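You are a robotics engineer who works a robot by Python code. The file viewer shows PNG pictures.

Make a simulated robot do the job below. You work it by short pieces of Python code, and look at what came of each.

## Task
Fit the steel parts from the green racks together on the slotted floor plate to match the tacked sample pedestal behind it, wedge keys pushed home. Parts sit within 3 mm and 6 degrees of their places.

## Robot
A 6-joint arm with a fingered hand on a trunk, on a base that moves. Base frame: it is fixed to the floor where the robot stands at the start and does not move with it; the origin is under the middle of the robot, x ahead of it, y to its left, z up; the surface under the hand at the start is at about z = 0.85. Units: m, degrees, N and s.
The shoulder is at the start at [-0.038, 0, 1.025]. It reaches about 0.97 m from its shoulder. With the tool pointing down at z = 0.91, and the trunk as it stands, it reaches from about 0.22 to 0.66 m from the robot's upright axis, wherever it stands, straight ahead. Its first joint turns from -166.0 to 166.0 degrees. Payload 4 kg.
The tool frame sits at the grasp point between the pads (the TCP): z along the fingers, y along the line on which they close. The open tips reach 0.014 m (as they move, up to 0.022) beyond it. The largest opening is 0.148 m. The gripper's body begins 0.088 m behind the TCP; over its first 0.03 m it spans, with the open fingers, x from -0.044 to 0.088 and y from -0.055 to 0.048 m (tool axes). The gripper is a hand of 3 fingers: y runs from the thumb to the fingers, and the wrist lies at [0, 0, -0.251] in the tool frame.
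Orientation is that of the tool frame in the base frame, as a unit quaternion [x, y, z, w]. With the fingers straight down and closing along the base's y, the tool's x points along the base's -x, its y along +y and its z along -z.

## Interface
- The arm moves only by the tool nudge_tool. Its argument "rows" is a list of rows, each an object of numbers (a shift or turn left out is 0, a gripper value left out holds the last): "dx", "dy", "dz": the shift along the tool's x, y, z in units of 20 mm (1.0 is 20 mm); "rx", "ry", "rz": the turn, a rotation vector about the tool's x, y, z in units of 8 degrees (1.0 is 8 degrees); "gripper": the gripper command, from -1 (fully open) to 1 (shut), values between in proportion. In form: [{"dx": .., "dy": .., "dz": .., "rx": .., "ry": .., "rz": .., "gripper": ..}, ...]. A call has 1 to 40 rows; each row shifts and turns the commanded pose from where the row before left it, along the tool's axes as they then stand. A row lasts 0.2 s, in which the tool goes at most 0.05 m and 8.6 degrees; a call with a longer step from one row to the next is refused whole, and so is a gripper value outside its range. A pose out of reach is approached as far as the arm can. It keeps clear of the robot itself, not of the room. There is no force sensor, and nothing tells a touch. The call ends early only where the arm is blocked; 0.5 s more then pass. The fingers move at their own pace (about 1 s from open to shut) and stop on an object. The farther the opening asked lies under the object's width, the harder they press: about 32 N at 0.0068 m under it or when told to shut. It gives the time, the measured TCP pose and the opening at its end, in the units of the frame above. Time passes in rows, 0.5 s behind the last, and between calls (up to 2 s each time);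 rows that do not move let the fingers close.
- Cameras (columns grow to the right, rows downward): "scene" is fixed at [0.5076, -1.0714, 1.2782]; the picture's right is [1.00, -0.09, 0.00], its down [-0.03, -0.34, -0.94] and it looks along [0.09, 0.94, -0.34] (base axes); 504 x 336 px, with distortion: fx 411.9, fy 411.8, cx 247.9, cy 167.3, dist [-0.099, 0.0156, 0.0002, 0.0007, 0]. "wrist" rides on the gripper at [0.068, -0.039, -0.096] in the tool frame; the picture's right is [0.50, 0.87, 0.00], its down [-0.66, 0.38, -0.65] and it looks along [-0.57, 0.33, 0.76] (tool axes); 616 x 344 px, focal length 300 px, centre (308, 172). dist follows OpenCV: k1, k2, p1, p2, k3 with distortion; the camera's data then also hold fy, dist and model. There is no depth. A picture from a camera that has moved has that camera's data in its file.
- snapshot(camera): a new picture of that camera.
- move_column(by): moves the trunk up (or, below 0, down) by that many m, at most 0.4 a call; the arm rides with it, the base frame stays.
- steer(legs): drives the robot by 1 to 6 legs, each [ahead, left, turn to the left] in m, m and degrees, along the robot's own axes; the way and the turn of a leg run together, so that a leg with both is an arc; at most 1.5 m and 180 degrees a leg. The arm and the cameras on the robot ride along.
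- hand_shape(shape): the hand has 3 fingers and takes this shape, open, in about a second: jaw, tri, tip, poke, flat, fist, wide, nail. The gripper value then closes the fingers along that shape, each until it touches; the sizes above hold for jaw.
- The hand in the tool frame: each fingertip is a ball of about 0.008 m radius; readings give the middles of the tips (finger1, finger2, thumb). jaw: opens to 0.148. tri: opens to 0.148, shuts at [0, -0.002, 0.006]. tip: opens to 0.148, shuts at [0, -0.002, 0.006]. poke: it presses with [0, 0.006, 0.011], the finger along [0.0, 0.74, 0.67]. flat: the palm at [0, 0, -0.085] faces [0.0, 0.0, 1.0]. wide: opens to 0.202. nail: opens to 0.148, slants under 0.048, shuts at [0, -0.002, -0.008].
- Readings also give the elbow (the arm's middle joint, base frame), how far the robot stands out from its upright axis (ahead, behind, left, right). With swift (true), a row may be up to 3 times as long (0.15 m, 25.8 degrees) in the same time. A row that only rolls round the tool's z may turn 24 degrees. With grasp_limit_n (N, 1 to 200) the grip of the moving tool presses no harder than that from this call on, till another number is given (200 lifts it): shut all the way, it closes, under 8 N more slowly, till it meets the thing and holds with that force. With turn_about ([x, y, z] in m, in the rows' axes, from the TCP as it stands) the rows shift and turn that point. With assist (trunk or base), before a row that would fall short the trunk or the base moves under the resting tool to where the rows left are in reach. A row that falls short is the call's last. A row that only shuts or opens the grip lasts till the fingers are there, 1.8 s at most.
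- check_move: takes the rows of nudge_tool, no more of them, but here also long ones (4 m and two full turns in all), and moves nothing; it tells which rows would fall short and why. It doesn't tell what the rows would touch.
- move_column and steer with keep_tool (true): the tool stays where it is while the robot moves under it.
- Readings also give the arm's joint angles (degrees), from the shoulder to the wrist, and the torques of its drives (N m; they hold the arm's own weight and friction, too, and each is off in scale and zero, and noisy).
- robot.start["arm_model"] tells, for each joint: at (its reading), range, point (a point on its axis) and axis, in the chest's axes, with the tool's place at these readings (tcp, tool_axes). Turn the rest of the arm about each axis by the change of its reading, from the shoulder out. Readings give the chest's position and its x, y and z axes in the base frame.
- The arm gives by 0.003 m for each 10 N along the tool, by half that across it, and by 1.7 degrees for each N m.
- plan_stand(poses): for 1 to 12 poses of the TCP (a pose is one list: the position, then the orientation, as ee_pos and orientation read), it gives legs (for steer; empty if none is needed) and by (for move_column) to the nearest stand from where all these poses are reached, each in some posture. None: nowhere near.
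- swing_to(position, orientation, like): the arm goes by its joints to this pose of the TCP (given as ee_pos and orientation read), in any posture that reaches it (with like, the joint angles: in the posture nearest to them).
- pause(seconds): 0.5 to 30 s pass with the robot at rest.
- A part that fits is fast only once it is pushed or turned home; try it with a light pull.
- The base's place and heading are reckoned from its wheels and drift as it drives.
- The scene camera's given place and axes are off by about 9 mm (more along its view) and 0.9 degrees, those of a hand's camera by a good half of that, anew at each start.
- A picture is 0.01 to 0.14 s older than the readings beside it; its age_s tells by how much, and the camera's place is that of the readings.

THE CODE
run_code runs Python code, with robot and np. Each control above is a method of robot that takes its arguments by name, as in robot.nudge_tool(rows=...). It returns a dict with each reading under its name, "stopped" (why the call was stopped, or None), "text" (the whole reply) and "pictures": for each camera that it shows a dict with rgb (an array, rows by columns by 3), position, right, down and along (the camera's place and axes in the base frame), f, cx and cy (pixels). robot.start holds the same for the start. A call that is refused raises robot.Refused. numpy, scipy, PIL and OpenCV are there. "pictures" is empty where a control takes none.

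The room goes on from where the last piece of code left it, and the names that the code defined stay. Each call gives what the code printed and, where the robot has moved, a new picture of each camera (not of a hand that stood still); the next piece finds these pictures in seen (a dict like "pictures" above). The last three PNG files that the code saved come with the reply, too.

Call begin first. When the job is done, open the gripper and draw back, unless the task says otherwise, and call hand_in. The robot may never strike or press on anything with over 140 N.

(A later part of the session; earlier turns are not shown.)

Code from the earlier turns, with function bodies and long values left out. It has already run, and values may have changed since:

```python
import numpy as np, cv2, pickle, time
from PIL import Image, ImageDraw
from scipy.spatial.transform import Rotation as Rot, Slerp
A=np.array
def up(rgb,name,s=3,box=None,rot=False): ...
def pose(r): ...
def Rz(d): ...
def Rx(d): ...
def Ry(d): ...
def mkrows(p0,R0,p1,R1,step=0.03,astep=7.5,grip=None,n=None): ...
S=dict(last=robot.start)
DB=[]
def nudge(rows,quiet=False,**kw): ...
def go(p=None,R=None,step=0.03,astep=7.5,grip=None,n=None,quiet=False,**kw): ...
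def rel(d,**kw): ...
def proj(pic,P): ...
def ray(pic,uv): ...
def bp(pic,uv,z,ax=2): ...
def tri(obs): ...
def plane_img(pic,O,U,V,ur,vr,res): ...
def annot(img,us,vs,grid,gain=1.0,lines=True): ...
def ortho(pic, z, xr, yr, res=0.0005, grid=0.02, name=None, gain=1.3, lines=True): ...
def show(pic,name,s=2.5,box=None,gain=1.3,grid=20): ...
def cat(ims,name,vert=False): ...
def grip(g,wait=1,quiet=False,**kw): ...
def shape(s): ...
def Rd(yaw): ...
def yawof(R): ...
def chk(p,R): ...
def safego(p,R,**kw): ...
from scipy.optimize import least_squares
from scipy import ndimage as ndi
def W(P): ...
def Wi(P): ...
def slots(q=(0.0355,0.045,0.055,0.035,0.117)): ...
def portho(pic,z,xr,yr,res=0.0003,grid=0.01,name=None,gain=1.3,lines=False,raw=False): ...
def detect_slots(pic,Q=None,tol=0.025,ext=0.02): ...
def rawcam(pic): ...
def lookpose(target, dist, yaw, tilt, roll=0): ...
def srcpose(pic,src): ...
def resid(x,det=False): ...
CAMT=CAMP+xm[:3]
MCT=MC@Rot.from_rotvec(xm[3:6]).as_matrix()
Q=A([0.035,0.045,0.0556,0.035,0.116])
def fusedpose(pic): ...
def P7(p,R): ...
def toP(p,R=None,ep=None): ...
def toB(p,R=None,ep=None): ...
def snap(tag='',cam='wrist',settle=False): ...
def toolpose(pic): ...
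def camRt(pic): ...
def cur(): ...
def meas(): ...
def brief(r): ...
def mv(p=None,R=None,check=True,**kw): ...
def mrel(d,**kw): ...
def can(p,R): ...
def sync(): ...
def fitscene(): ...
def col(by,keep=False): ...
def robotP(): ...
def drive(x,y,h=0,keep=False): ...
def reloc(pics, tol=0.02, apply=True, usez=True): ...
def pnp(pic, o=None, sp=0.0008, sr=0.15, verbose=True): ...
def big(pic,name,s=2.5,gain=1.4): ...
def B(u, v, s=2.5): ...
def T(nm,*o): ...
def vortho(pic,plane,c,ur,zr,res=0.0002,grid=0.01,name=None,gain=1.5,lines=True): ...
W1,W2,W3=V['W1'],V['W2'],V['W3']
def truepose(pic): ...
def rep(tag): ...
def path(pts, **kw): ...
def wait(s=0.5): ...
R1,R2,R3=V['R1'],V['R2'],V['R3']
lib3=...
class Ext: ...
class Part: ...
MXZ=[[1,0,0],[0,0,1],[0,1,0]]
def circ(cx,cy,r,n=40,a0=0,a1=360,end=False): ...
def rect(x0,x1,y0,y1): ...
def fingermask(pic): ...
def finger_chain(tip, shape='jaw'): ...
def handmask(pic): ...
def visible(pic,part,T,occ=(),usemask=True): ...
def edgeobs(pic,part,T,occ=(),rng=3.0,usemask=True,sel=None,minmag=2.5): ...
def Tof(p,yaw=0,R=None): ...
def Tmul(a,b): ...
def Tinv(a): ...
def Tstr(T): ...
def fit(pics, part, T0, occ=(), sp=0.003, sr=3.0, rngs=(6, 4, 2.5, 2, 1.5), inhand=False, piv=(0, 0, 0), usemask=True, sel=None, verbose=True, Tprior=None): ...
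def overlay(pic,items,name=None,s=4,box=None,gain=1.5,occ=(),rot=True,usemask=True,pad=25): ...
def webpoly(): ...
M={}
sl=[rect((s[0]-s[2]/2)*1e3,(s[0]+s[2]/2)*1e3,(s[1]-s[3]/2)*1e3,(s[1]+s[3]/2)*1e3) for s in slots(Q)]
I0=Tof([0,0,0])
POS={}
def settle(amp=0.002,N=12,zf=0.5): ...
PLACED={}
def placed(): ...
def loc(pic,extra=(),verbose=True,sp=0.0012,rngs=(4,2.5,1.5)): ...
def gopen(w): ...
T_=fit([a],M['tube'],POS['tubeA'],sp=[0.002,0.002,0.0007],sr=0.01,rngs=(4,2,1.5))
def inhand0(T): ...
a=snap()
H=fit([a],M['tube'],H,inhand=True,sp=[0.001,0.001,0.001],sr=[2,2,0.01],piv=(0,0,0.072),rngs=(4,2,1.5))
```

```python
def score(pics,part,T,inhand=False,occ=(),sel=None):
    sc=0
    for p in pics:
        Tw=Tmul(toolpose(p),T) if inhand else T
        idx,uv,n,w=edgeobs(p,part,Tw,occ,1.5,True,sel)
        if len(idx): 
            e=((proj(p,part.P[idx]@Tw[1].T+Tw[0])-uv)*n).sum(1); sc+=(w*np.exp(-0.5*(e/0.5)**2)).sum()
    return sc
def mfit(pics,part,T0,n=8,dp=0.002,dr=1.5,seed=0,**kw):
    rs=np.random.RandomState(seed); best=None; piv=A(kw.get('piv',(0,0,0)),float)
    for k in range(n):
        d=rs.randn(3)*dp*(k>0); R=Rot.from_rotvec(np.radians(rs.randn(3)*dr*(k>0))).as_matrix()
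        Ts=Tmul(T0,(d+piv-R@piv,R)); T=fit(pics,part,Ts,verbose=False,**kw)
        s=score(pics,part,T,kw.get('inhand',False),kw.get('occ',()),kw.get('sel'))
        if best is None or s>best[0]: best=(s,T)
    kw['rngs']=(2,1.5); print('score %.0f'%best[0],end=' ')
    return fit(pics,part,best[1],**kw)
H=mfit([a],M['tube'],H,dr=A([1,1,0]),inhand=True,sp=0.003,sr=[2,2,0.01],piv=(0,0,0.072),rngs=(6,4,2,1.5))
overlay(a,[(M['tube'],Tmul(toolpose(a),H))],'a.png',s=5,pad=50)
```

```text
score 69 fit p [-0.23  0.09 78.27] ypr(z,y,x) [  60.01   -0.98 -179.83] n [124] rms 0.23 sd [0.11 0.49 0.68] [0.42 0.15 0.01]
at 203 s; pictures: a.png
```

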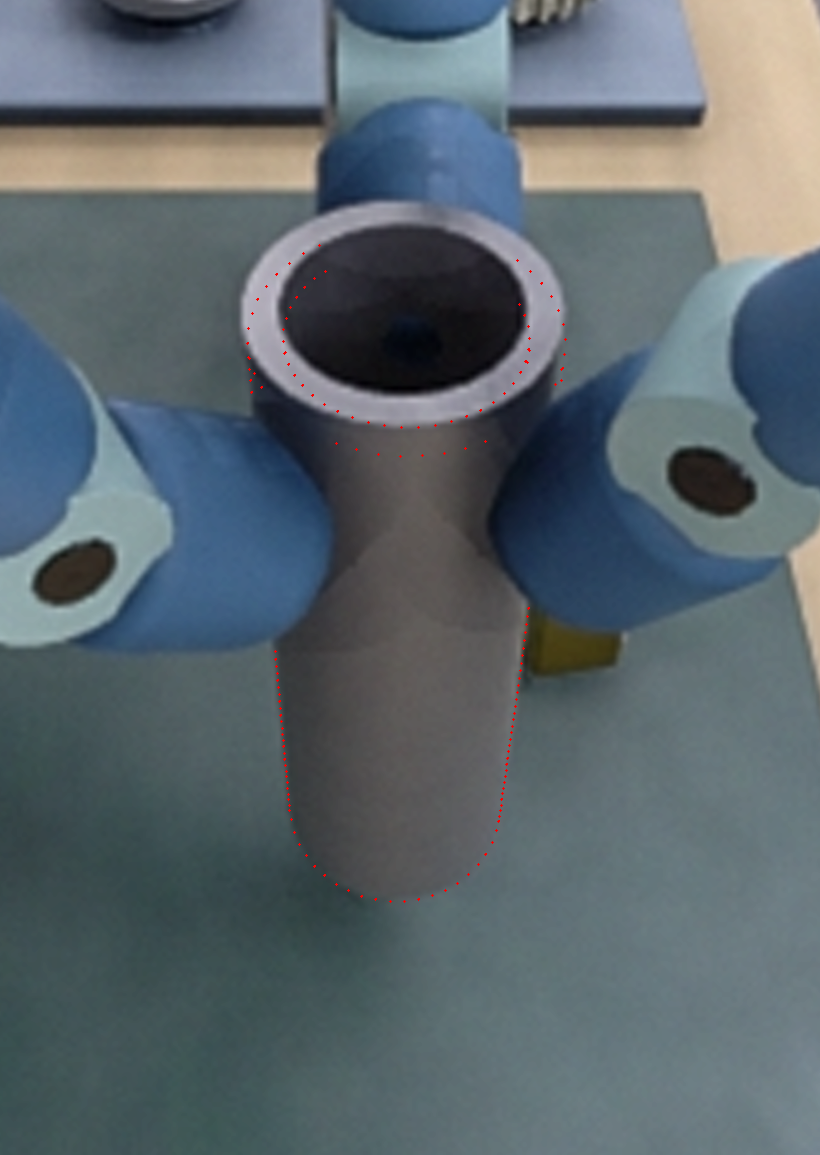

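```python
def handdepth(pic):
    D=np.full(pic['rgb'].shape[:2],9.0,np.float32); L=[]
    for tip in pic['state']['fingertips']:
        tip=A(tip,float)
        if pic['state'].get('held',False) or pic.get('held'): tip[:2]*=1+0.003/np.hypot(*tip[:2])
        ch=finger_chain(tip)
        for a_,b_,ra,rb in zip(ch[:-1],ch[1:],(0.0085,0.009,0.011),(0.009,0.011,0.011)):
            for t in np.linspace(0,1,12):
                q=(a_+t*(b_-a_)-CAMT)@MCT
                if q[2]>0.015: L.append((q[2],q,ra+t*(rb-ra)))
    for z,q,r in sorted(L,key=lambda x:-x[0]):
        cv2.circle(D,(int(300*q[0]/z+307.4),int(300*q[1]/z+171.4)),int(300*r/z)+2,float(z),-1)
    im=cv2.GaussianBlur(pic['rgb'],(3,3),0).astype(float)+1; r,g,b=im[...,0],im[...,1],im[...,2]
    m=((b/r>1.55)&(b/g>1.2)&(b>25)); m=ndi.binary_opening(m,iterations=1); m=ndi.binary_dilation(m,iterations=2)
    Dn=cv2.erode(D,np.ones((21,21),np.uint8))
    return np.where(m&(D>8),Dn,D)
def visible(pic,part,T,occ=(),usemask=True):
    Rc,t=camRt(pic); p,R=T; cam=R.T@(t-p)
    v=cam-part.P; f1=(v*part.N1).sum(1)>0; f2=(v*part.N2).sum(1)>0
    sil=f1^f2; ok=sil|(f1&f2&part.SH); idx=np.nonzero(ok)[0]
    Pw=part.P[idx]@R.T+p; uv=proj(pic,Pw); H_,Wd=pic['rgb'].shape[:2]
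    k=(uv[:,0]>4)&(uv[:,1]>4)&(uv[:,0]<Wd-5)&(uv[:,1]<H_-5); idx,Pw,uv=idx[k],Pw[k],uv[k]
    if len(idx)==0: return idx,sil[idx]
    k=~part.hits(cam,part.P[idx])
    for op,(po,Ro) in occ: k&=~op.hits(Ro.T@(t-po),(Pw-po)@Ro)
    if usemask and pic['cam']=='wrist':
        if 'hd' not in pic: pic['hd']=handdepth(pic)
        k&=pic['hd'][np.round(uv[:,1]).astype(int),np.round(uv[:,0]).astype(int)]>((Pw-t)@Rc)[:,2]+0.002
    return idx[k],sil[idx[k]]
H=mfit([a],M['tube'],H,dr=A([1,1,0]),inhand=True,sp=0.003,sr=[2,2,0.01],piv=(0,0,0.072),rngs=(6,4,2,1.5))
overlay(a,[(M['tube'],Tmul(toolpose(a),H))],'a.png',s=5,pad=50)
m=a['hd']<8; im=a['rgb'].copy(); im[m^ndi.binary_erosion(m)]=(255,0,0); up(im,'b.png',2.5,rot=True)
```

```text
score 78 fit p [-0.24  0.09 78.02] ypr(z,y,x) [  60.01   -1.02 -179.92] n [141] rms 0.22 sd [0.11 0.41 0.48] [0.32 0.15 0.01]
at 203 s; pictures: a.png, b.png
```

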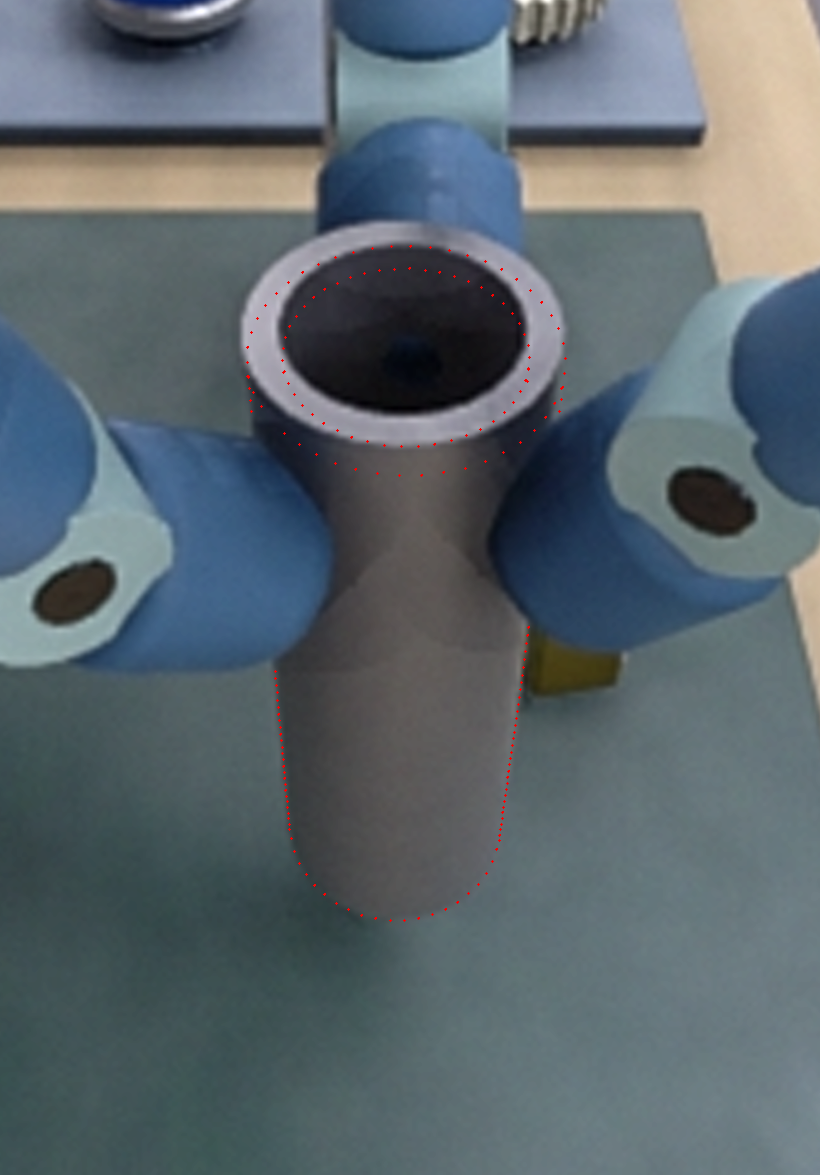

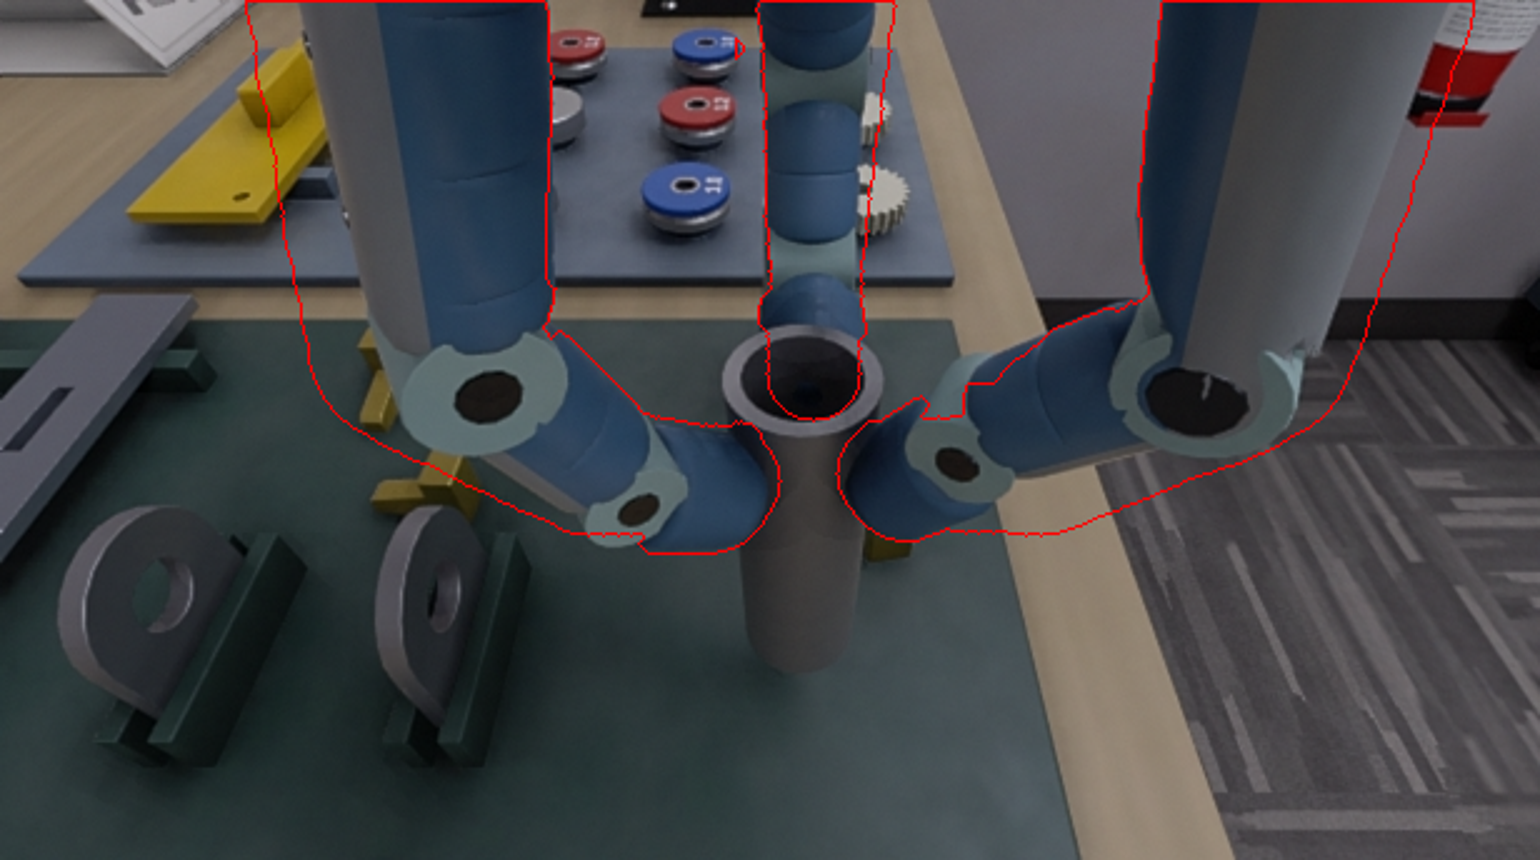

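```python
def gsearch(pics,part,T0,sp=0.003,sr=2.0,piv=(0,0,0),inhand=False,occ=(),sel=None,N=1500,seed=0):
    rs=np.random.RandomState(seed); piv=A(piv,float); sig=np.r_[np.ones(3)*sp,np.radians(np.ones(3)*sr)]; data=[]
    for p in pics:
        Tw=Tmul(toolpose(p),T0) if inhand else T0
        idx,sil=visible(p,part,Tw,occ)
        if sel is not None:
            k=sel(part.P[idx]); idx,sil=idx[k],sil[k]
        if len(idx)==0: continue
        if len(idx)>300: k=rs.choice(len(idx),300,replace=False); idx,sil=idx[k],sil[k]
        P=part.P[idx]; uv=proj(p,P@Tw[1].T+Tw[0]); tg=proj(p,(P+part.D[idx]*1e-4)@Tw[1].T+Tw[0])-uv; tg/=np.linalg.norm(tg,axis=1,keepdims=True)+1e-12
        data.append((p,Tw,P,np.c_[-tg[:,1],tg[:,0]],np.where(sil,1,0.5)))
    def sc(X,blur):
        Rm=Rot.from_rotvec(X[:,3:]).as_matrix(); tot=-0.5*((X/sig)**2).sum(1)*1.0
        for p,Tw,P,n,w in data:
            key=('gr',blur)
            if key not in p:
                im=cv2.GaussianBlur(p['rgb'].astype(np.float32),(0,0),blur); p[key]=(cv2.Sobel(im,-1,1,0)/8*blur,cv2.Sobel(im,-1,0,1)/8*blur)
            gx,gy=p[key]
            Pp=np.einsum('kij,nj->kni',Rm,P-piv)+piv+X[:,None,:3]; uv=proj(p,Pp@Tw[1].T+Tw[0]).astype(np.float32)
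            a_=cv2.remap(gx,uv[...,0],uv[...,1],cv2.INTER_LINEAR); b_=cv2.remap(gy,uv[...,0],uv[...,1],cv2.INTER_LINEAR)
            gn=np.linalg.norm(a_*n[None,:,:1]+b_*n[None,:,1:],axis=2); gt=np.linalg.norm(a_*n[None,:,1:]-b_*n[None,:,:1],axis=2)
            g=np.maximum(gn-gt,0); tot=tot+(w*g/(g+8)).sum(1)
        return tot
    X=rs.randn(N*2,6)*sig; X[0]=0
    for it,(blur,shr) in enumerate(((1.5,0.35),(1.2,0.22),(1.0,0.14),(0.8,0.08),(0.7,0.04),(0.7,0.02))):
        s=sc(X,blur); top=X[np.argsort(-s)[:40 if it<3 else 15]]
        X=np.r_[top,top[rs.randint(len(top),size=N)]+rs.randn(N,6)*sig*shr]
    x=top[0]; R=Rot.from_rotvec(x[3:]).as_matrix()
    return Tmul(T0,(x[:3]+piv-R@piv,R))
def gfit(pics,part,T0,sp=0.003,sr=2.0,piv=(0,0,0),inhand=False,occ=(),sel=None,verbose=True):
    T=gsearch(pics,part,T0,sp,sr,piv,inhand,occ,sel)
    T=gsearch(pics,part,T,A(sp)*0.4,A(sr)*0.4,piv,inhand,occ,sel,N=600,seed=1)
    return fit(pics,part,T,occ=occ,sp=sp,sr=sr,piv=piv,inhand=inhand,sel=sel,rngs=(2,1.5,1.5),verbose=verbose)
t0=time.time()
H=gfit([a],M['tube'],H,inhand=True,sp=0.003,sr=[2,2,0.01],piv=(0,0,0.072)); print(time.time()-t0)
overlay(a,[(M['tube'],Tmul(toolpose(a),H))],'a.png',s=5,pad=30)
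```

```text
fit p [ 0.54 -0.45 75.68] ypr(z,y,x) [  60.     -1.3  -178.54] n [181] rms 0.14 sd [0.06 0.29 0.3 ] [0.24 0.09 0.01]
2.0695974826812744
at 203 s; pictures: a.png
```

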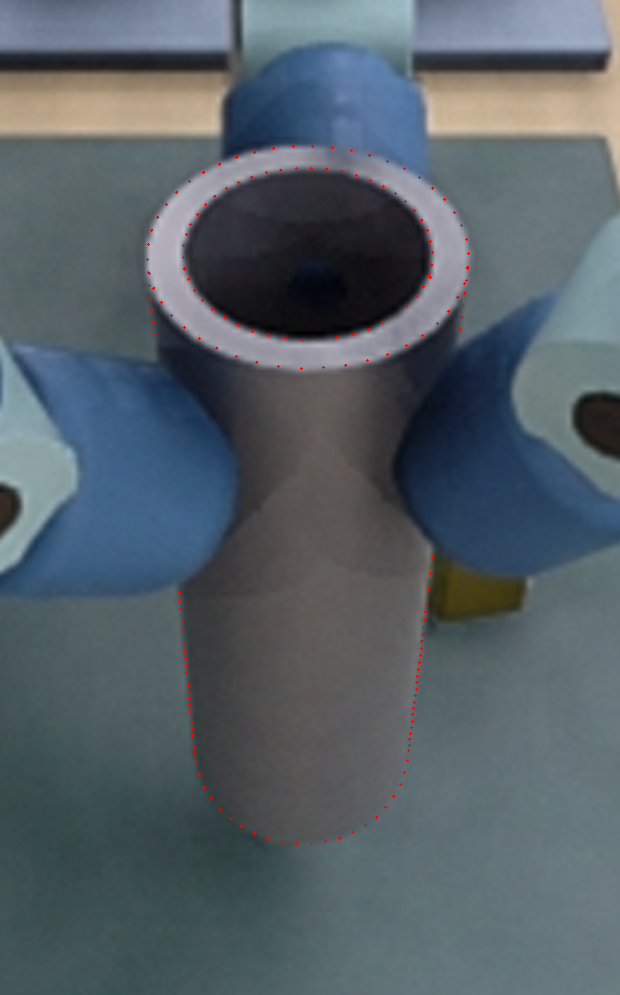

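```python
def toolfor(Tp,H):
    T=Tmul(Tp,Tinv(H)); return T[0],Rot.from_matrix(T[1])
HS=dict(name=None,H=None,off=np.zeros(3),roff=np.zeros(3),piv=None,sr=None)
def partcmd(p,yaw,R=None):
    tp,tR=toolfor(Tof(p,yaw,R),HS['H']); return tp+HS['off'],Rot.from_rotvec(HS['roff'])*tR
def pmove(p,yaw,R=None,**kw):
    tp,tR=partcmd(p,yaw,R); return mv(tp,tR,**kw)
def observe(glob=False,name=None,s=4,verbose=True,pad=45,sel=None):
    pic=snap('obs'); part=M[HS['name']]; tp=toolpose(pic)
    loc(pic,extra=[(part,Tmul(tp,HS['H']))],verbose=verbose)
    kw=dict(inhand=True,piv=HS['piv'],occ=placed()+[(M['plate'],I0)],sel=sel,verbose=False)
    if glob: Hn=gfit([pic],part,HS['H'],sp=0.0015,sr=HS['sr'],**kw)
    else: Hn=fit([pic],part,HS['H'],sp=0.0005,sr=A(HS['sr'])*0.4,rngs=(3,2,1.5),**kw)
    d=Tmul(Tinv(HS['H']),Hn); HS['H']=Hn; Tw=Tmul(toolpose(pic),Hn)
    if verbose: print('  part',Tstr(Tw),'| slip',np.round(d[0]*1e3,1),np.degrees(Rot.from_matrix(d[1]).as_rotvec()).round(1),'tq',S['last']['joint torques'][1],S['last']['joint torques'][3])
    if name: overlay(pic,[(part,Tw),(M['plate'],I0)]+placed(),name,s=s,pad=pad)
    HS['pic']=pic; HS['Tw']=Tw
    return Tw
HS.update(name='tube',H=H,piv=(0,0,0.072),sr=[2,2,0.01])
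mrel([0,0,0.04],step=0.015)
pmove([0,0.035,0.06],0); pmove([0,0.035,0.005],0,step=0.015); settle()
Tw=observe(True,'a.png')
```

```text
t 204 p [ -50.3 -256.5  145.8] err [ 0.   0.6 -0.2] erot [-0.1  -0.31  0.09] w 0.0209 
t 206 p [  0.2  35.8 135.2] err [ 1.8 -0.5 -0.5] erot [-0.32 -0.01 -0.09] w 0.0202 
t 207 p [-2.9 34.6 80.1] err [-1.3 -1.6 -0.6] erot [-0.06 -0.01  0.07] w 0.0202 
loc: true-cmd [-0.74 -0.27 -0.36] [-0.02 -0.11  0.11]
  part p [ 4.47 22.36  9.14] ypr(z,y,x) [ 0.15 -3.93 -4.03] | slip [  5.  -12.4   4.5] [-4.  -3.8 -0.1] tq -12.34 -4.09
at 210 s; pictures: scene, wrist, a.png
```

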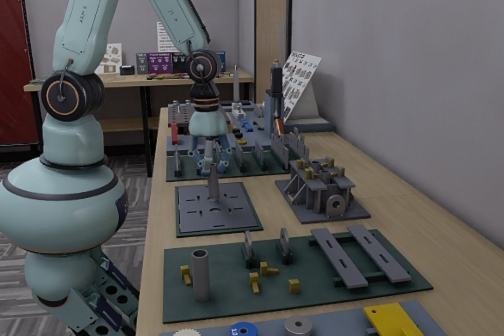

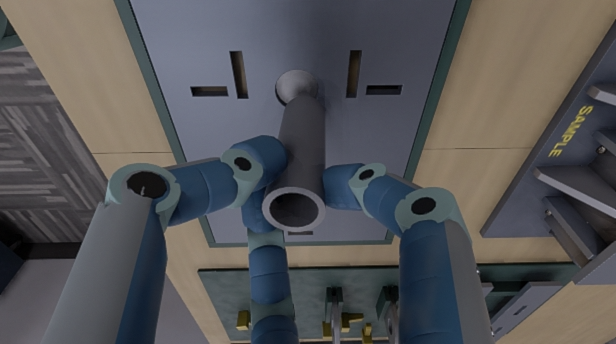

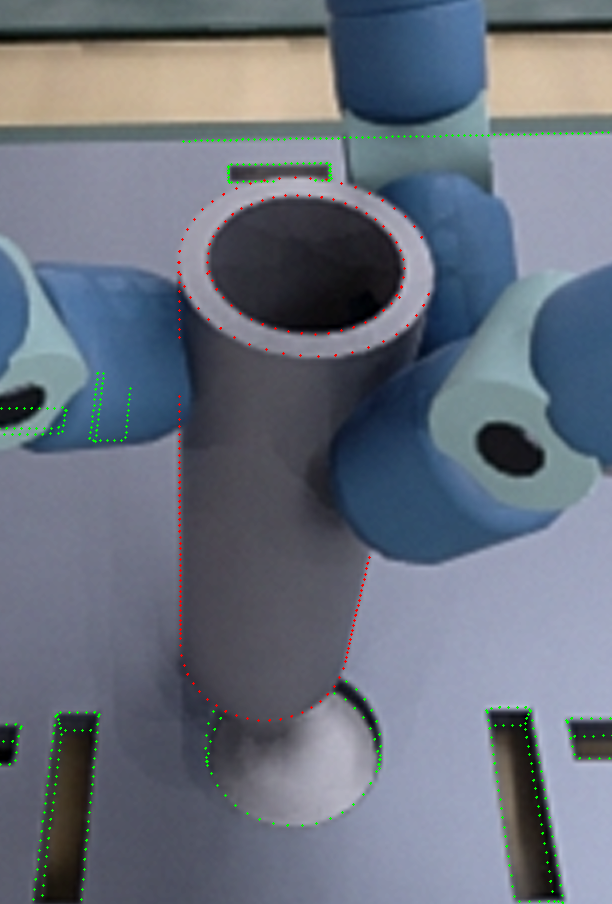

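```python
print(S['last']['fingertips'])
r=grip(1,wait=3,grasp_limit_n=10); print(r['text'])
HS['sr']=[3,3,0.01]
Tw=observe(True,'a.png')
```

```text
[[-0.0071, 0.0211, -0.0045], [-0.0105, -0.0159, -0.005], [0.0003, -0.0099, 0.0019]]
g 1 w 0.0184 tips [[0.0073, 0.0216, 0.0038], [-0.0101, -0.0091, -0.0017], [0.0001, -0.0113, 0.0031]] None
time: 211.7
ee_pos: [0.4985, -0.1016, 0.938]
orientation: [0.842, 0.539, 0.004, 0.017]
gripper_width: 0.0184
shape: jaw
fingertips: [[0.0073, 0.0216, 0.0038], [-0.0101, -0.0091, -0.0017], [0.0001, -0.0113, 0.0031]]
joint angles: [14.5, 7.1, 0.0, 137.7, 1.8, 26.1, 14.0]
joint torques: [-0.22, -11.89, -1.46, -4.34, 0.13, 0.03, 0.12]
elbow: [0.3049, -0.0551, 1.4792]
joints allow a turn about the tool's z of: [160.0, -180.0]
trunk travel left (down, up): [-0.274, 0.043]
robot x, y, heading: [0.1969, -0.0457, 5.4]
stands out: [0.357, 0.279, 0.358, 0.26]
chest position: [0.1404, -0.0487, 1.129]
chest axes: [[0.987, 0.0894, -0.1337], [-0.0902, 0.9959, 0.0], [0.1331, 0.012, 0.991]]
loc: true-cmd [-0.76 -0.36 -0.37] [ 0.02 -0.1   0.16]
  part p [-6.   18.62  8.73] ypr(z,y,x) [-0.76  6.91 -9.2 ] | slip [-10.5  -3.7   0.1] [-5.2 10.9  0.3] tq -11.89 -4.34
at 212 s; pictures: scene, wrist, a.png
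```

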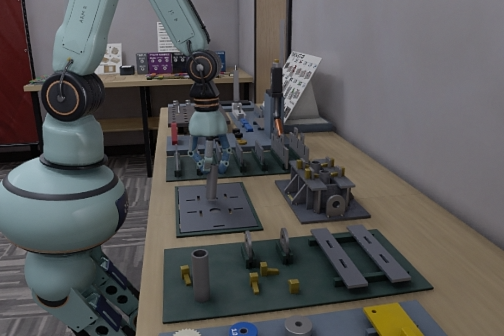

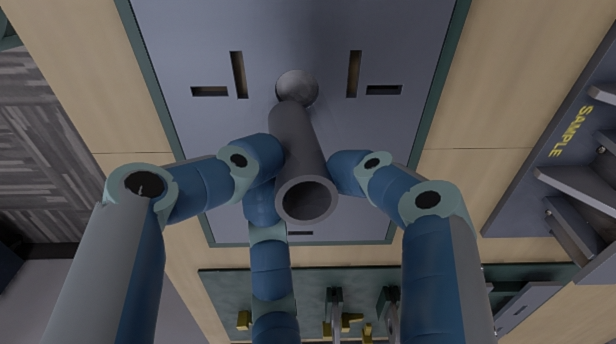

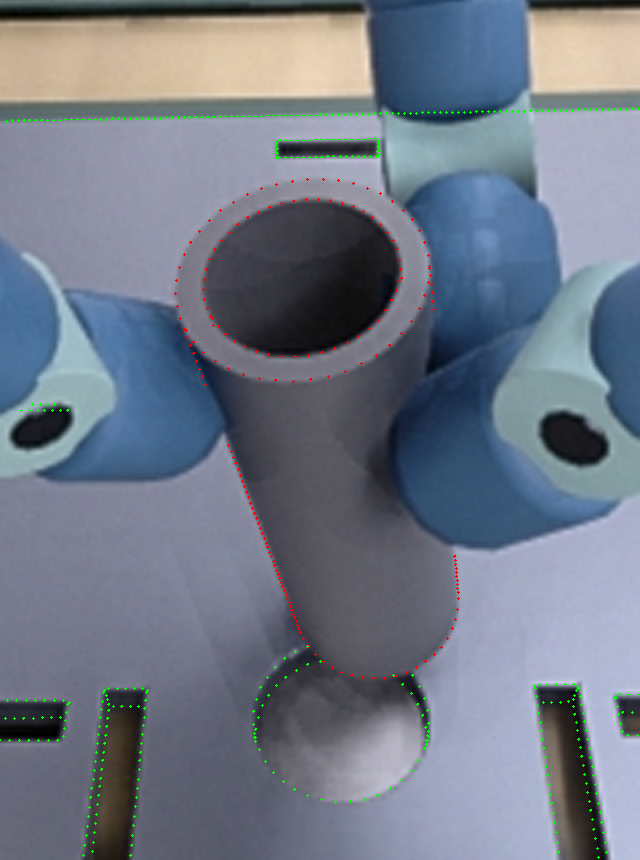

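```python
HS['sr']=[4,4,0.01]
pmove([0,0.08,0.008],0,step=0.015,astep=3)
Tw=observe(True,'a.png'); print(S['last']['fingertips'])
pmove([0,0.08,0.003],0,step=0.015,astep=3)
Tw=observe(True,'b.png'); print(S['last']['fingertips'])
```

```text
t 213 p [-7.3 84.6 81.8] err [-2.  -1.   0.5] erot [-0.09 -0.08  0.11] w 0.0184 
loc: true-cmd [-1.76 -0.81 -0.14] [-0.1  -0.03  0.04]
  part p [ 2.35 78.04  7.2 ] ypr(z,y,x) [ 0.12 -3.63  0.05] | slip [ 4.  -0.9 -0.7] [ 0.2 -3.5  0. ] tq -10.69 -3.48
[[0.0069, 0.0208, 0.0038], [-0.0127, -0.0078, 0.001], [-0.0007, -0.0122, 0.0048]]
t 214 p [-5.9 86.5 79.6] err [-1.3 -0.4  2.2] erot [-0.01 -0.07  0.07] w 0.0179 
loc: true-cmd [-2.23 -0.93  1.17] [0.02 0.01 0.08]
  part p [-1.82 78.94  3.92] ypr(z,y,x) [ 0.14 -0.8  -0.02] | slip [ 0.3 -0.2 -0.2] [-0.1 -0.8  0. ] tq -11.29 -3.89
[[0.0069, 0.0208, 0.0038], [-0.0127, -0.0078, 0.001], [0.0004, -0.0126, 0.0045]]
at 214 s; pictures: scene, wrist, a.png, b.png
```

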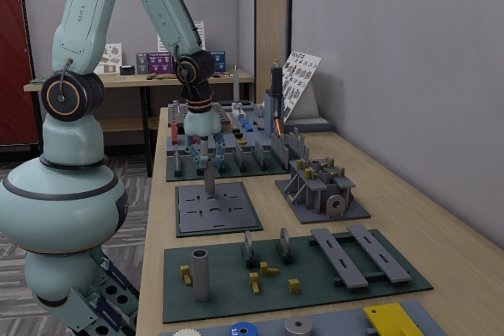

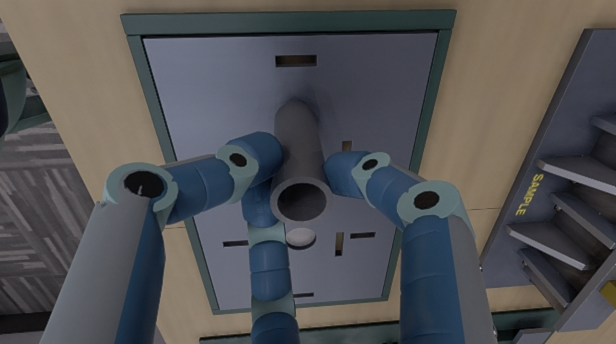

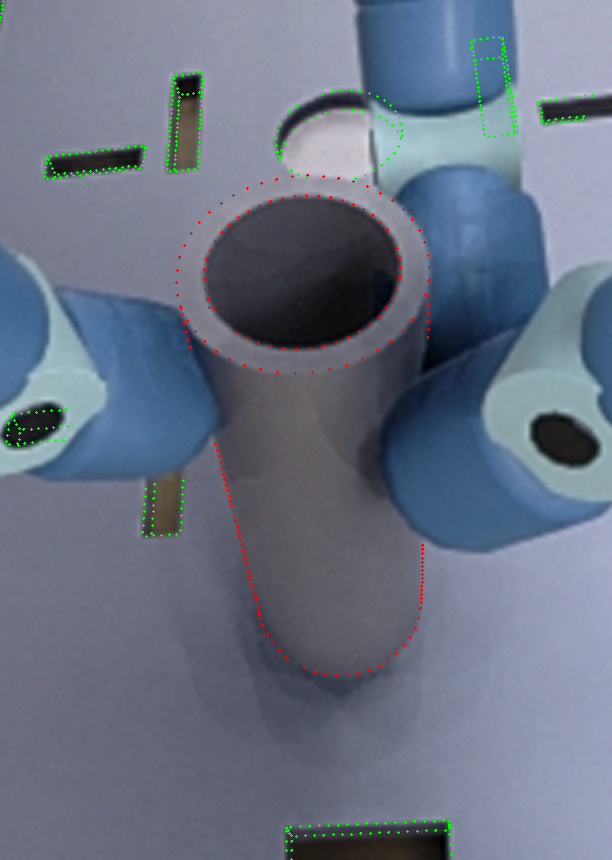

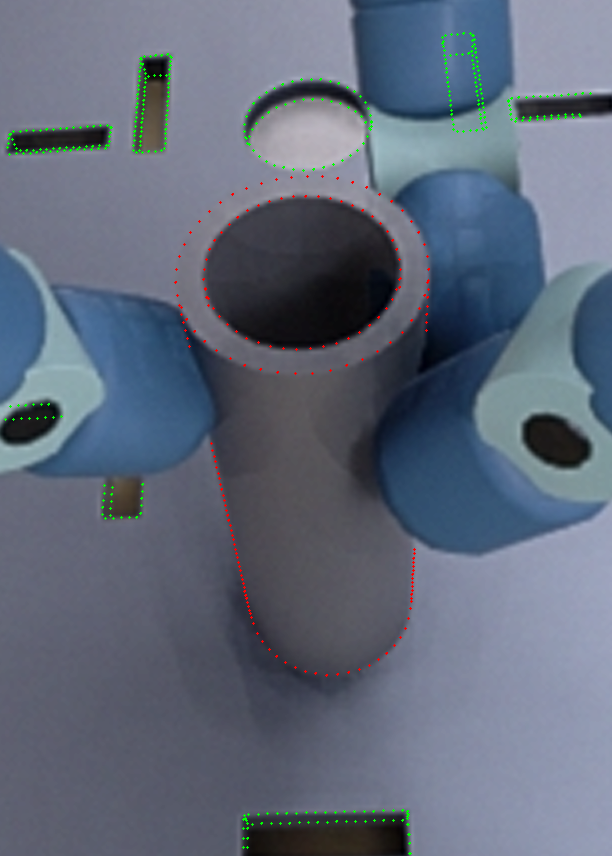

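```python
pmove([0,0.08,-0.0015],0,step=0.002,astep=3)
Tw=observe(False)
grip(1,wait=2,grasp_limit_n=4)
ims=[show(snap(),None,2.5,(180,60,420,260))]
for w in (0.024,0.030,0.036,0.05):
    grip(gopen(w),wait=1); ims.append(show(snap(),None,2.5,(180,60,420,260)))
cat([cat(ims[:3],None),cat(ims[3:],None)],'a.png',True)
```

```text
t 215 p [-4.4 86.2 74.9] err [-0.5 -0.8  1.7] erot [-0.   -0.24 -0.05] w 0.0175 
loc: true-cmd [-0.74 -0.32  1.11] [ 0.03 -0.08  0.1 ]
  part p [-0.74 79.34 -0.32] ypr(z,y,x) [ 0.1  -0.23 -0.16] | slip [-0.4 -0.4  0.1] [-0.2  0.1 -0. ] tq -10.9 -3.68
g 1 w 0.0206 tips [[0.0198, 0.01, 0.0069], [-0.0177, -0.0001, 0.0041], [0.0004, -0.0126, 0.0045]] None
g 0.6756756756756757 w 0.0246 tips [[0.0188, 0.0097, 0.0059], [-0.0203, 0.0083, 0.0059], [0.0, -0.0195, 0.0059]] None
g 0.5945945945945945 w 0.0305 tips [[0.021, 0.0122, 0.006], [-0.0193, 0.0119, 0.0059], [0.0001, -0.0232, 0.0063]] None
g 0.5135135135135136 w 0.036 tips [[0.0222, 0.0132, 0.0064], [-0.0231, 0.0122, 0.0059], [0.0001, -0.0266, 0.0067]] None
g 0.32432432432432423 w 0.05 tips [[0.0283, 0.0173, 0.0052], [-0.0287, 0.0166, 0.0065], [-0.0002, -0.033, 0.0055]] None
at 220 s; pictures: scene, wrist, a.png
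```

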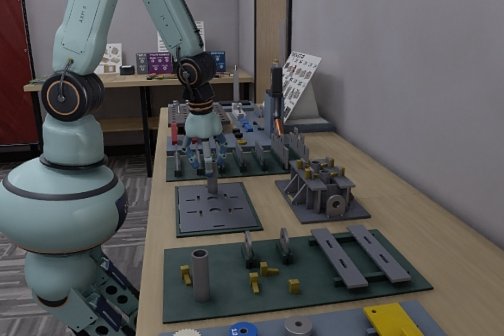

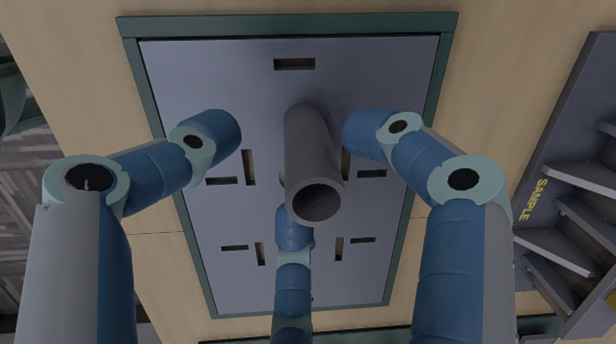

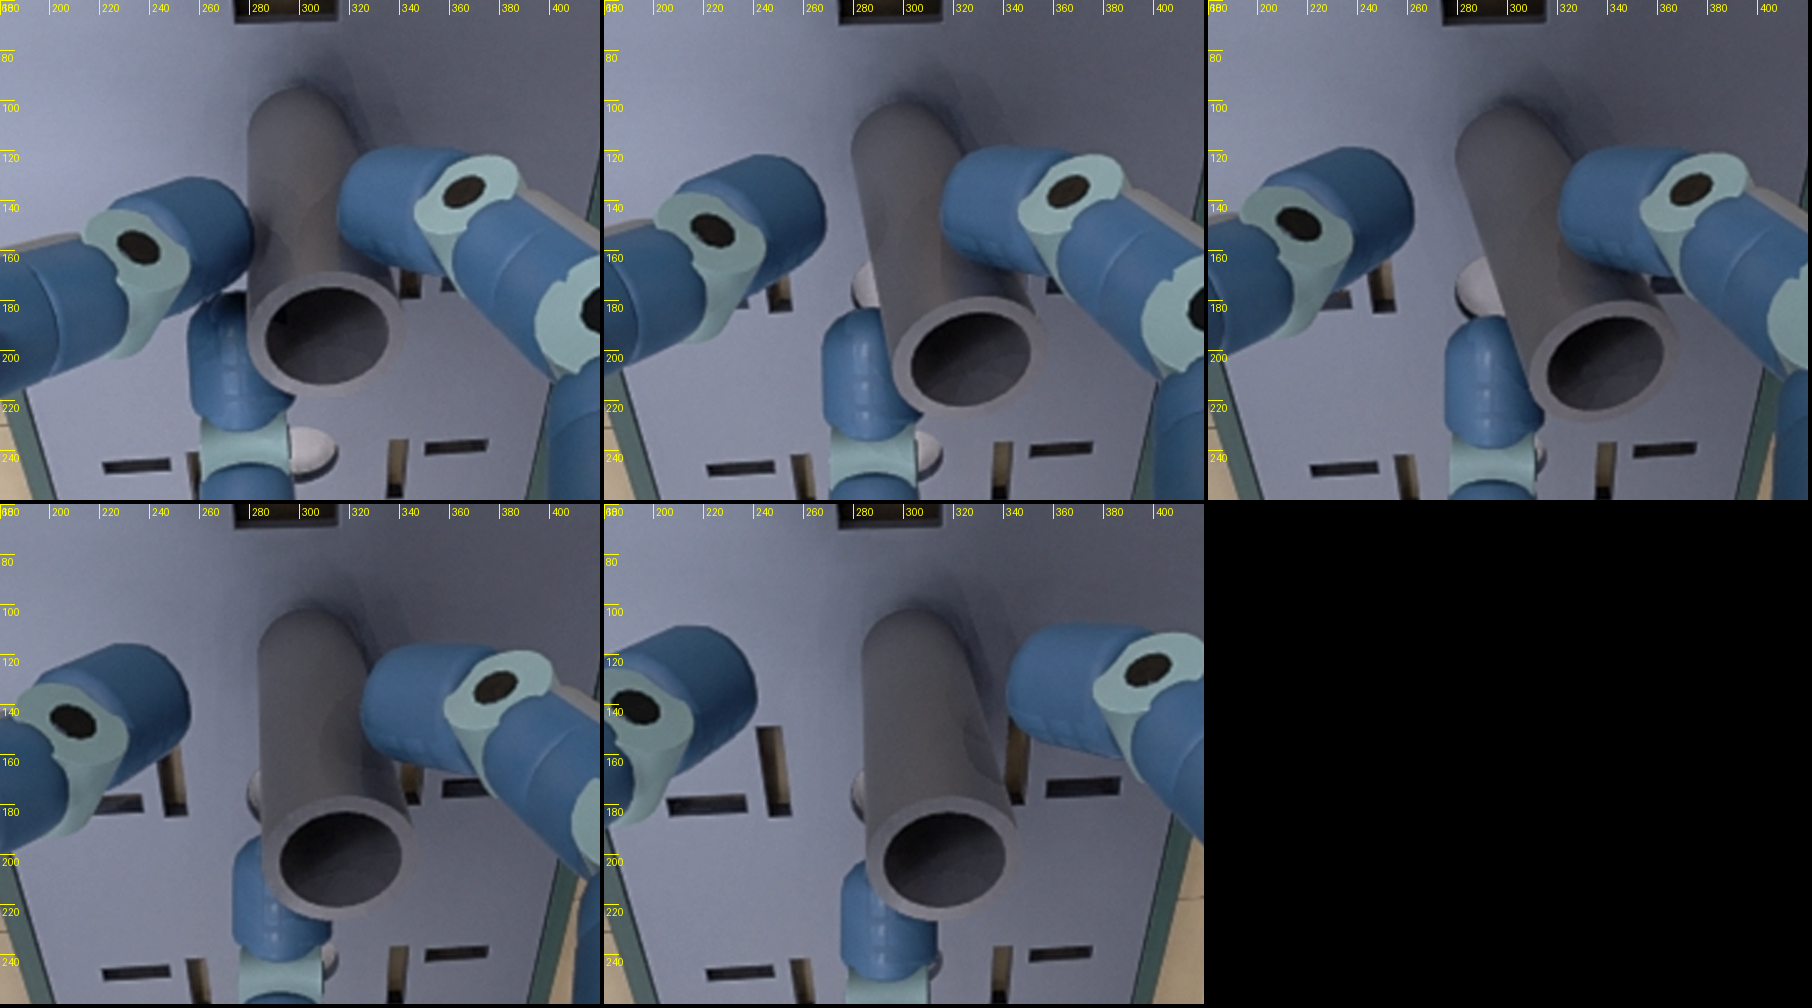

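```python
a=snap(); loc(a,extra=[(M['tube'],Tof([0,0.075,0]))])
T_=gfit([a],M['tube'],Tof([0.002,0.075,0.0]),sp=[0.004,0.004,0.0002],sr=0.01)
mrel([0,0,0.0],quiet=True)
mv(T_[0]+[0,0,0.078],-120,step=0.004,astep=3); settle(0.0015,8)
a=snap(); loc(a,extra=[(M['tube'],T_)]); T_=fit([a],M['tube'],T_,sp=[0.002,0.002,0.0002],sr=0.01)
print(Tstr(Tmul(Tinv(toolpose(a)),T_)))
grip(gopen(0.033)); grip(1,wait=2,grasp_limit_n=6)
HS.update(H=Tmul(Tinv(toolpose(a)),T_),sr=[2,2,0.01])
observe(True)
mrel([0,0,0.006],step=0.003); observe(True); print(S['last']['fingertips'])
settle(); observe(False); print(S['last']['fingertips'])
wait(3); observe(False,'a.png'); print(S['last']['fingertips'],Tstr(HS['H']))
```

```text
loc: true-cmd [-1.35 -0.45  0.87] [ 0.04 -0.13  0.15]
fit p [ 4.87 79.29 -0.  ] ypr(z,y,x) [-0. -0.  0.] n [221] rms 0.17 sd [0.05 0.14 0.17] [0.01 0.01 0.01]
t 221 p [ 5.7 79.1 77.1] err [ 0.8 -0.1 -0.9] erot [-0.15  0.05 -0.07] w 0.05 
loc: true-cmd [-0.56 -0.8  -1.06] [-0.09 -0.1   0.08]
fit p [ 4.67 79.23 -0.1 ] ypr(z,y,x) [-0. -0.  0.] n [232] rms 0.14 sd [0.04 0.14 0.16] [0.01 0.01 0.01]
p [ 1.01 -0.36 77.04] ypr(z,y,x) [  60.03   -0.12 -179.77]
g 0.554054054054054 w 0.0335 tips [[0.0207, 0.0124, 0.0043], [-0.0199, 0.0114, 0.0056], [-0.0001, -0.0235, 0.005]] None
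g 1 w 0.0237 tips [[0.016, 0.0099, 0.0052], [-0.0157, 0.0083, 0.0047], [0.0001, -0.0193, 0.0053]] None
loc: true-cmd [-0.85 -0.74 -1.85] [-0.11 -0.02  0.07]
  part p [ 4.18 77.88 -0.28] ypr(z,y,x) [-0.01 -0.08 -0.58] | slip [-0.1 -1.4  0.6] [-0.6 -0.2 -0. ] tq -11.88 -3.82
t 227 p [ 6.  76.7 84.4] err [ 1.1 -2.6  0.4] erot [-0.15  0.05 -0.07] w 0.0236 
loc: true-cmd [-0.71 -1.75 -0.26] [-0.12 -0.04  0.03]
  part p [ 4.4  76.04  7.33] ypr(z,y,x) [-0.01 -0.21 -1.36] | slip [ 0.1 -0.8  0. ] [-0.8 -0.1  0. ] tq -12.14 -4.38
[[0.016, 0.0099, 0.0052], [-0.0157, 0.0083, 0.0047], [0.0001, -0.0193, 0.0053]]
loc: true-cmd [ 0.57 -0.9  -0.24] [-0.08 -0.01  0.06]
  part p [ 5.18 78.04  7.35] ypr(z,y,x) [-0.01  0.35 -0.51] | slip [-0.5  1.1  0. ] [0.8 0.5 0. ] tq -12.05 -4.42
[[0.016, 0.0093, 0.0061], [-0.0157, 0.0083, 0.0047], [0.0002, -0.0191, 0.0061]]
loc: true-cmd [ 0.67 -0.89 -0.  ] [-0.06 -0.01  0.06]
  part p [ 5.29 78.1   7.58] ypr(z,y,x) [-0.02  0.34 -0.48] | slip [0. 0. 0.] [0. 0. 0.] tq -12.05 -4.2
[[0.016, 0.0093, 0.0061], [-0.0157, 0.0083, 0.0047], [0.0002, -0.0191, 0.0061]] p [-0.23 -0.18 76.41] ypr(z,y,x) [ 60.04  -0.36 179.66]
at 233 s; pictures: scene, wrist, a.png
```

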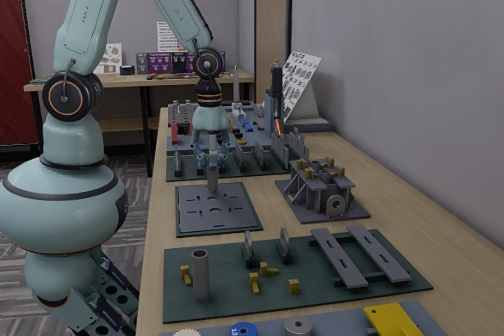

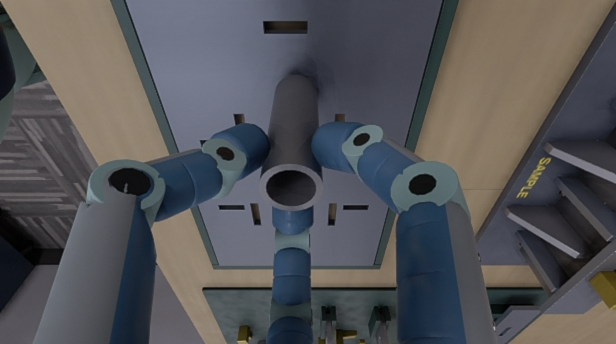

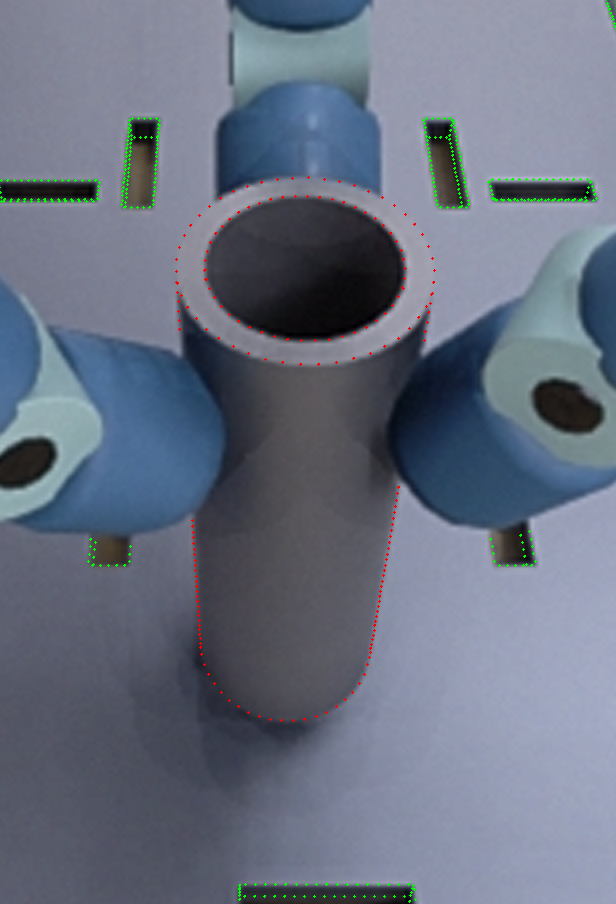

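```python
def servo(p,yaw,tol=0.0004,n=5,amp=0.0012,name='a.png',ytol=0.3,R=None,sel=None,s=4):
    p=A(p,float)
    for i in range(n):
        pmove(p,yaw,R,step=0.012,astep=4,quiet=True)
        if amp: settle(amp,8,zf=0.3)
        Tw=observe(False,name,verbose=False,sel=sel,s=s); e=Tw[0]-p
        er=np.degrees((Rot.from_matrix(Tw[1])*(Rz(yaw) if R is None else R).inv()).as_rotvec())
        tp,Rm=toolpose(HS['pic']); cp,cR=cur()
        print('servo',i,'err',np.round(e*1e3,2),np.round(er,2),'off',np.round(HS['off']*1e3,2))
        if np.abs(e[:2]).max()<tol and (abs(er[2])<ytol or HS['name']=='tube'): break
        g=0.7
        HS['off']=(1-g)*HS['off']+g*(cp-tp); HS['roff']=(1-g)*HS['roff']+g*(cR*Rot.from_matrix(Rm).inv()).as_rotvec()
    return Tw
Tw=servo([0,0.035,0.002],0)
```

```text
servo 0 err [-0.61  0.42 -0.46] [ 1.36 -0.12 -0.04] off [0. 0. 0.]
servo 1 err [ 0.37  0.57 -0.07] [-0.04  0.1  -0.02] off [0.63 0.87 0.32]
servo 2 err [-2.08 -1.17 -1.01] [-0.32  0.95 -0.02] off [0.26 0.44 0.3 ]
servo 3 err [0.87 0.5  0.17] [-0.08  0.   -0.01] off [0.89 1.   0.9 ]
servo 4 err [-0.63 -0.96 -0.17] [-0.05 -0.01 -0.  ] off [0.28 0.56 0.76]
at 246 s; pictures: scene, wrist, a.png
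```

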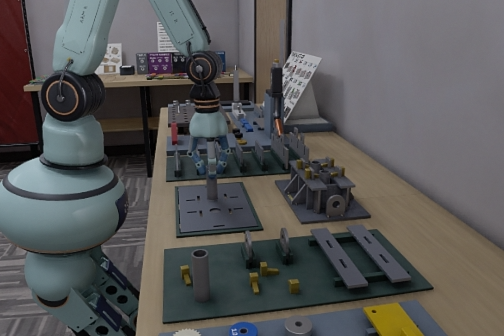

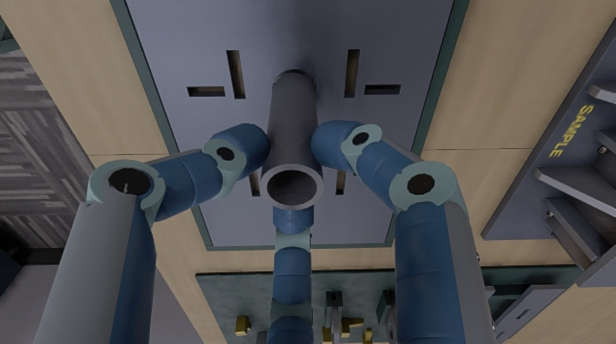

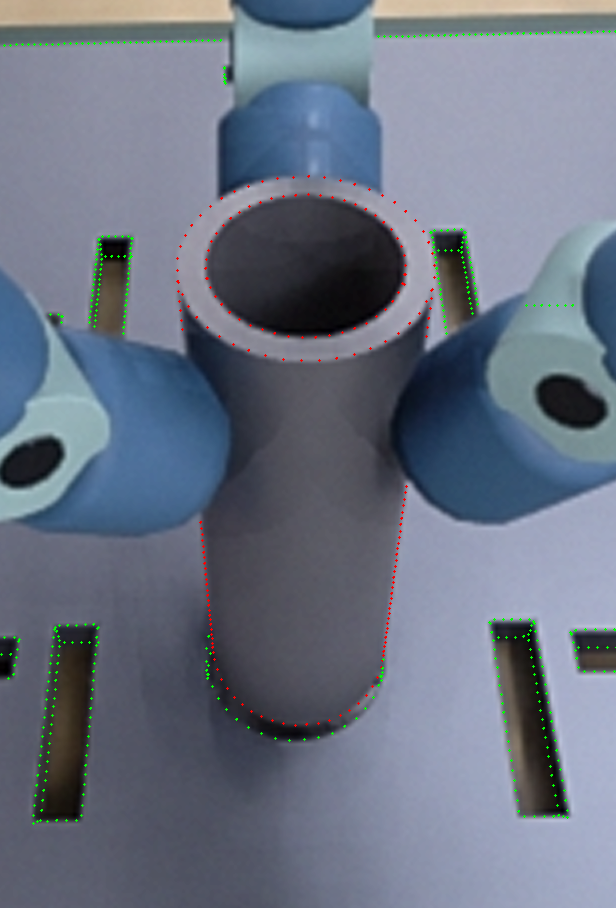

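```python
def wiggle(p,yaw,z0,z1,amp=(0.001,0.001),N=16,yamp=0,R=None,per=5.0,taper=True,**kw):
    pts=[]
    for i in range(1,N+1):
        f=i/N; a_=min(1,4*(1-f)) if taper else 1; ph=2*np.pi*i/per
        d=Rz(yaw).apply([amp[0]*a_*np.cos(ph),amp[1]*a_*np.sin(ph),0])
        Rp=(Rz(yaw) if R is None else R)
        pts.append(partcmd(A([p[0],p[1],z0+(z1-z0)*f])+d,0,Rz(yamp*a_*np.sin(2*np.pi*i/(per*1.7)))*Rp))
    return path(pts,**kw)
HS['off']=A([0.0005,0.0008,0.0005])
wiggle([0,0.035],0,0.0015,-0.002,(0.0008,0.0008),16)
Tw=observe(False,'a.png')
```

```text
loc: true-cmd [-1.12 -1.17 -0.14] [ 0.01 -0.03  0.02]
  part p [-0.59 34.85 -1.73] ypr(z,y,x) [-0.02 -0.09  0.29] | slip [-0.   0.3 -0.1] [ 0.3 -0.  -0. ] tq -11.86 -3.95
at 249 s; pictures: scene, wrist, a.png
```

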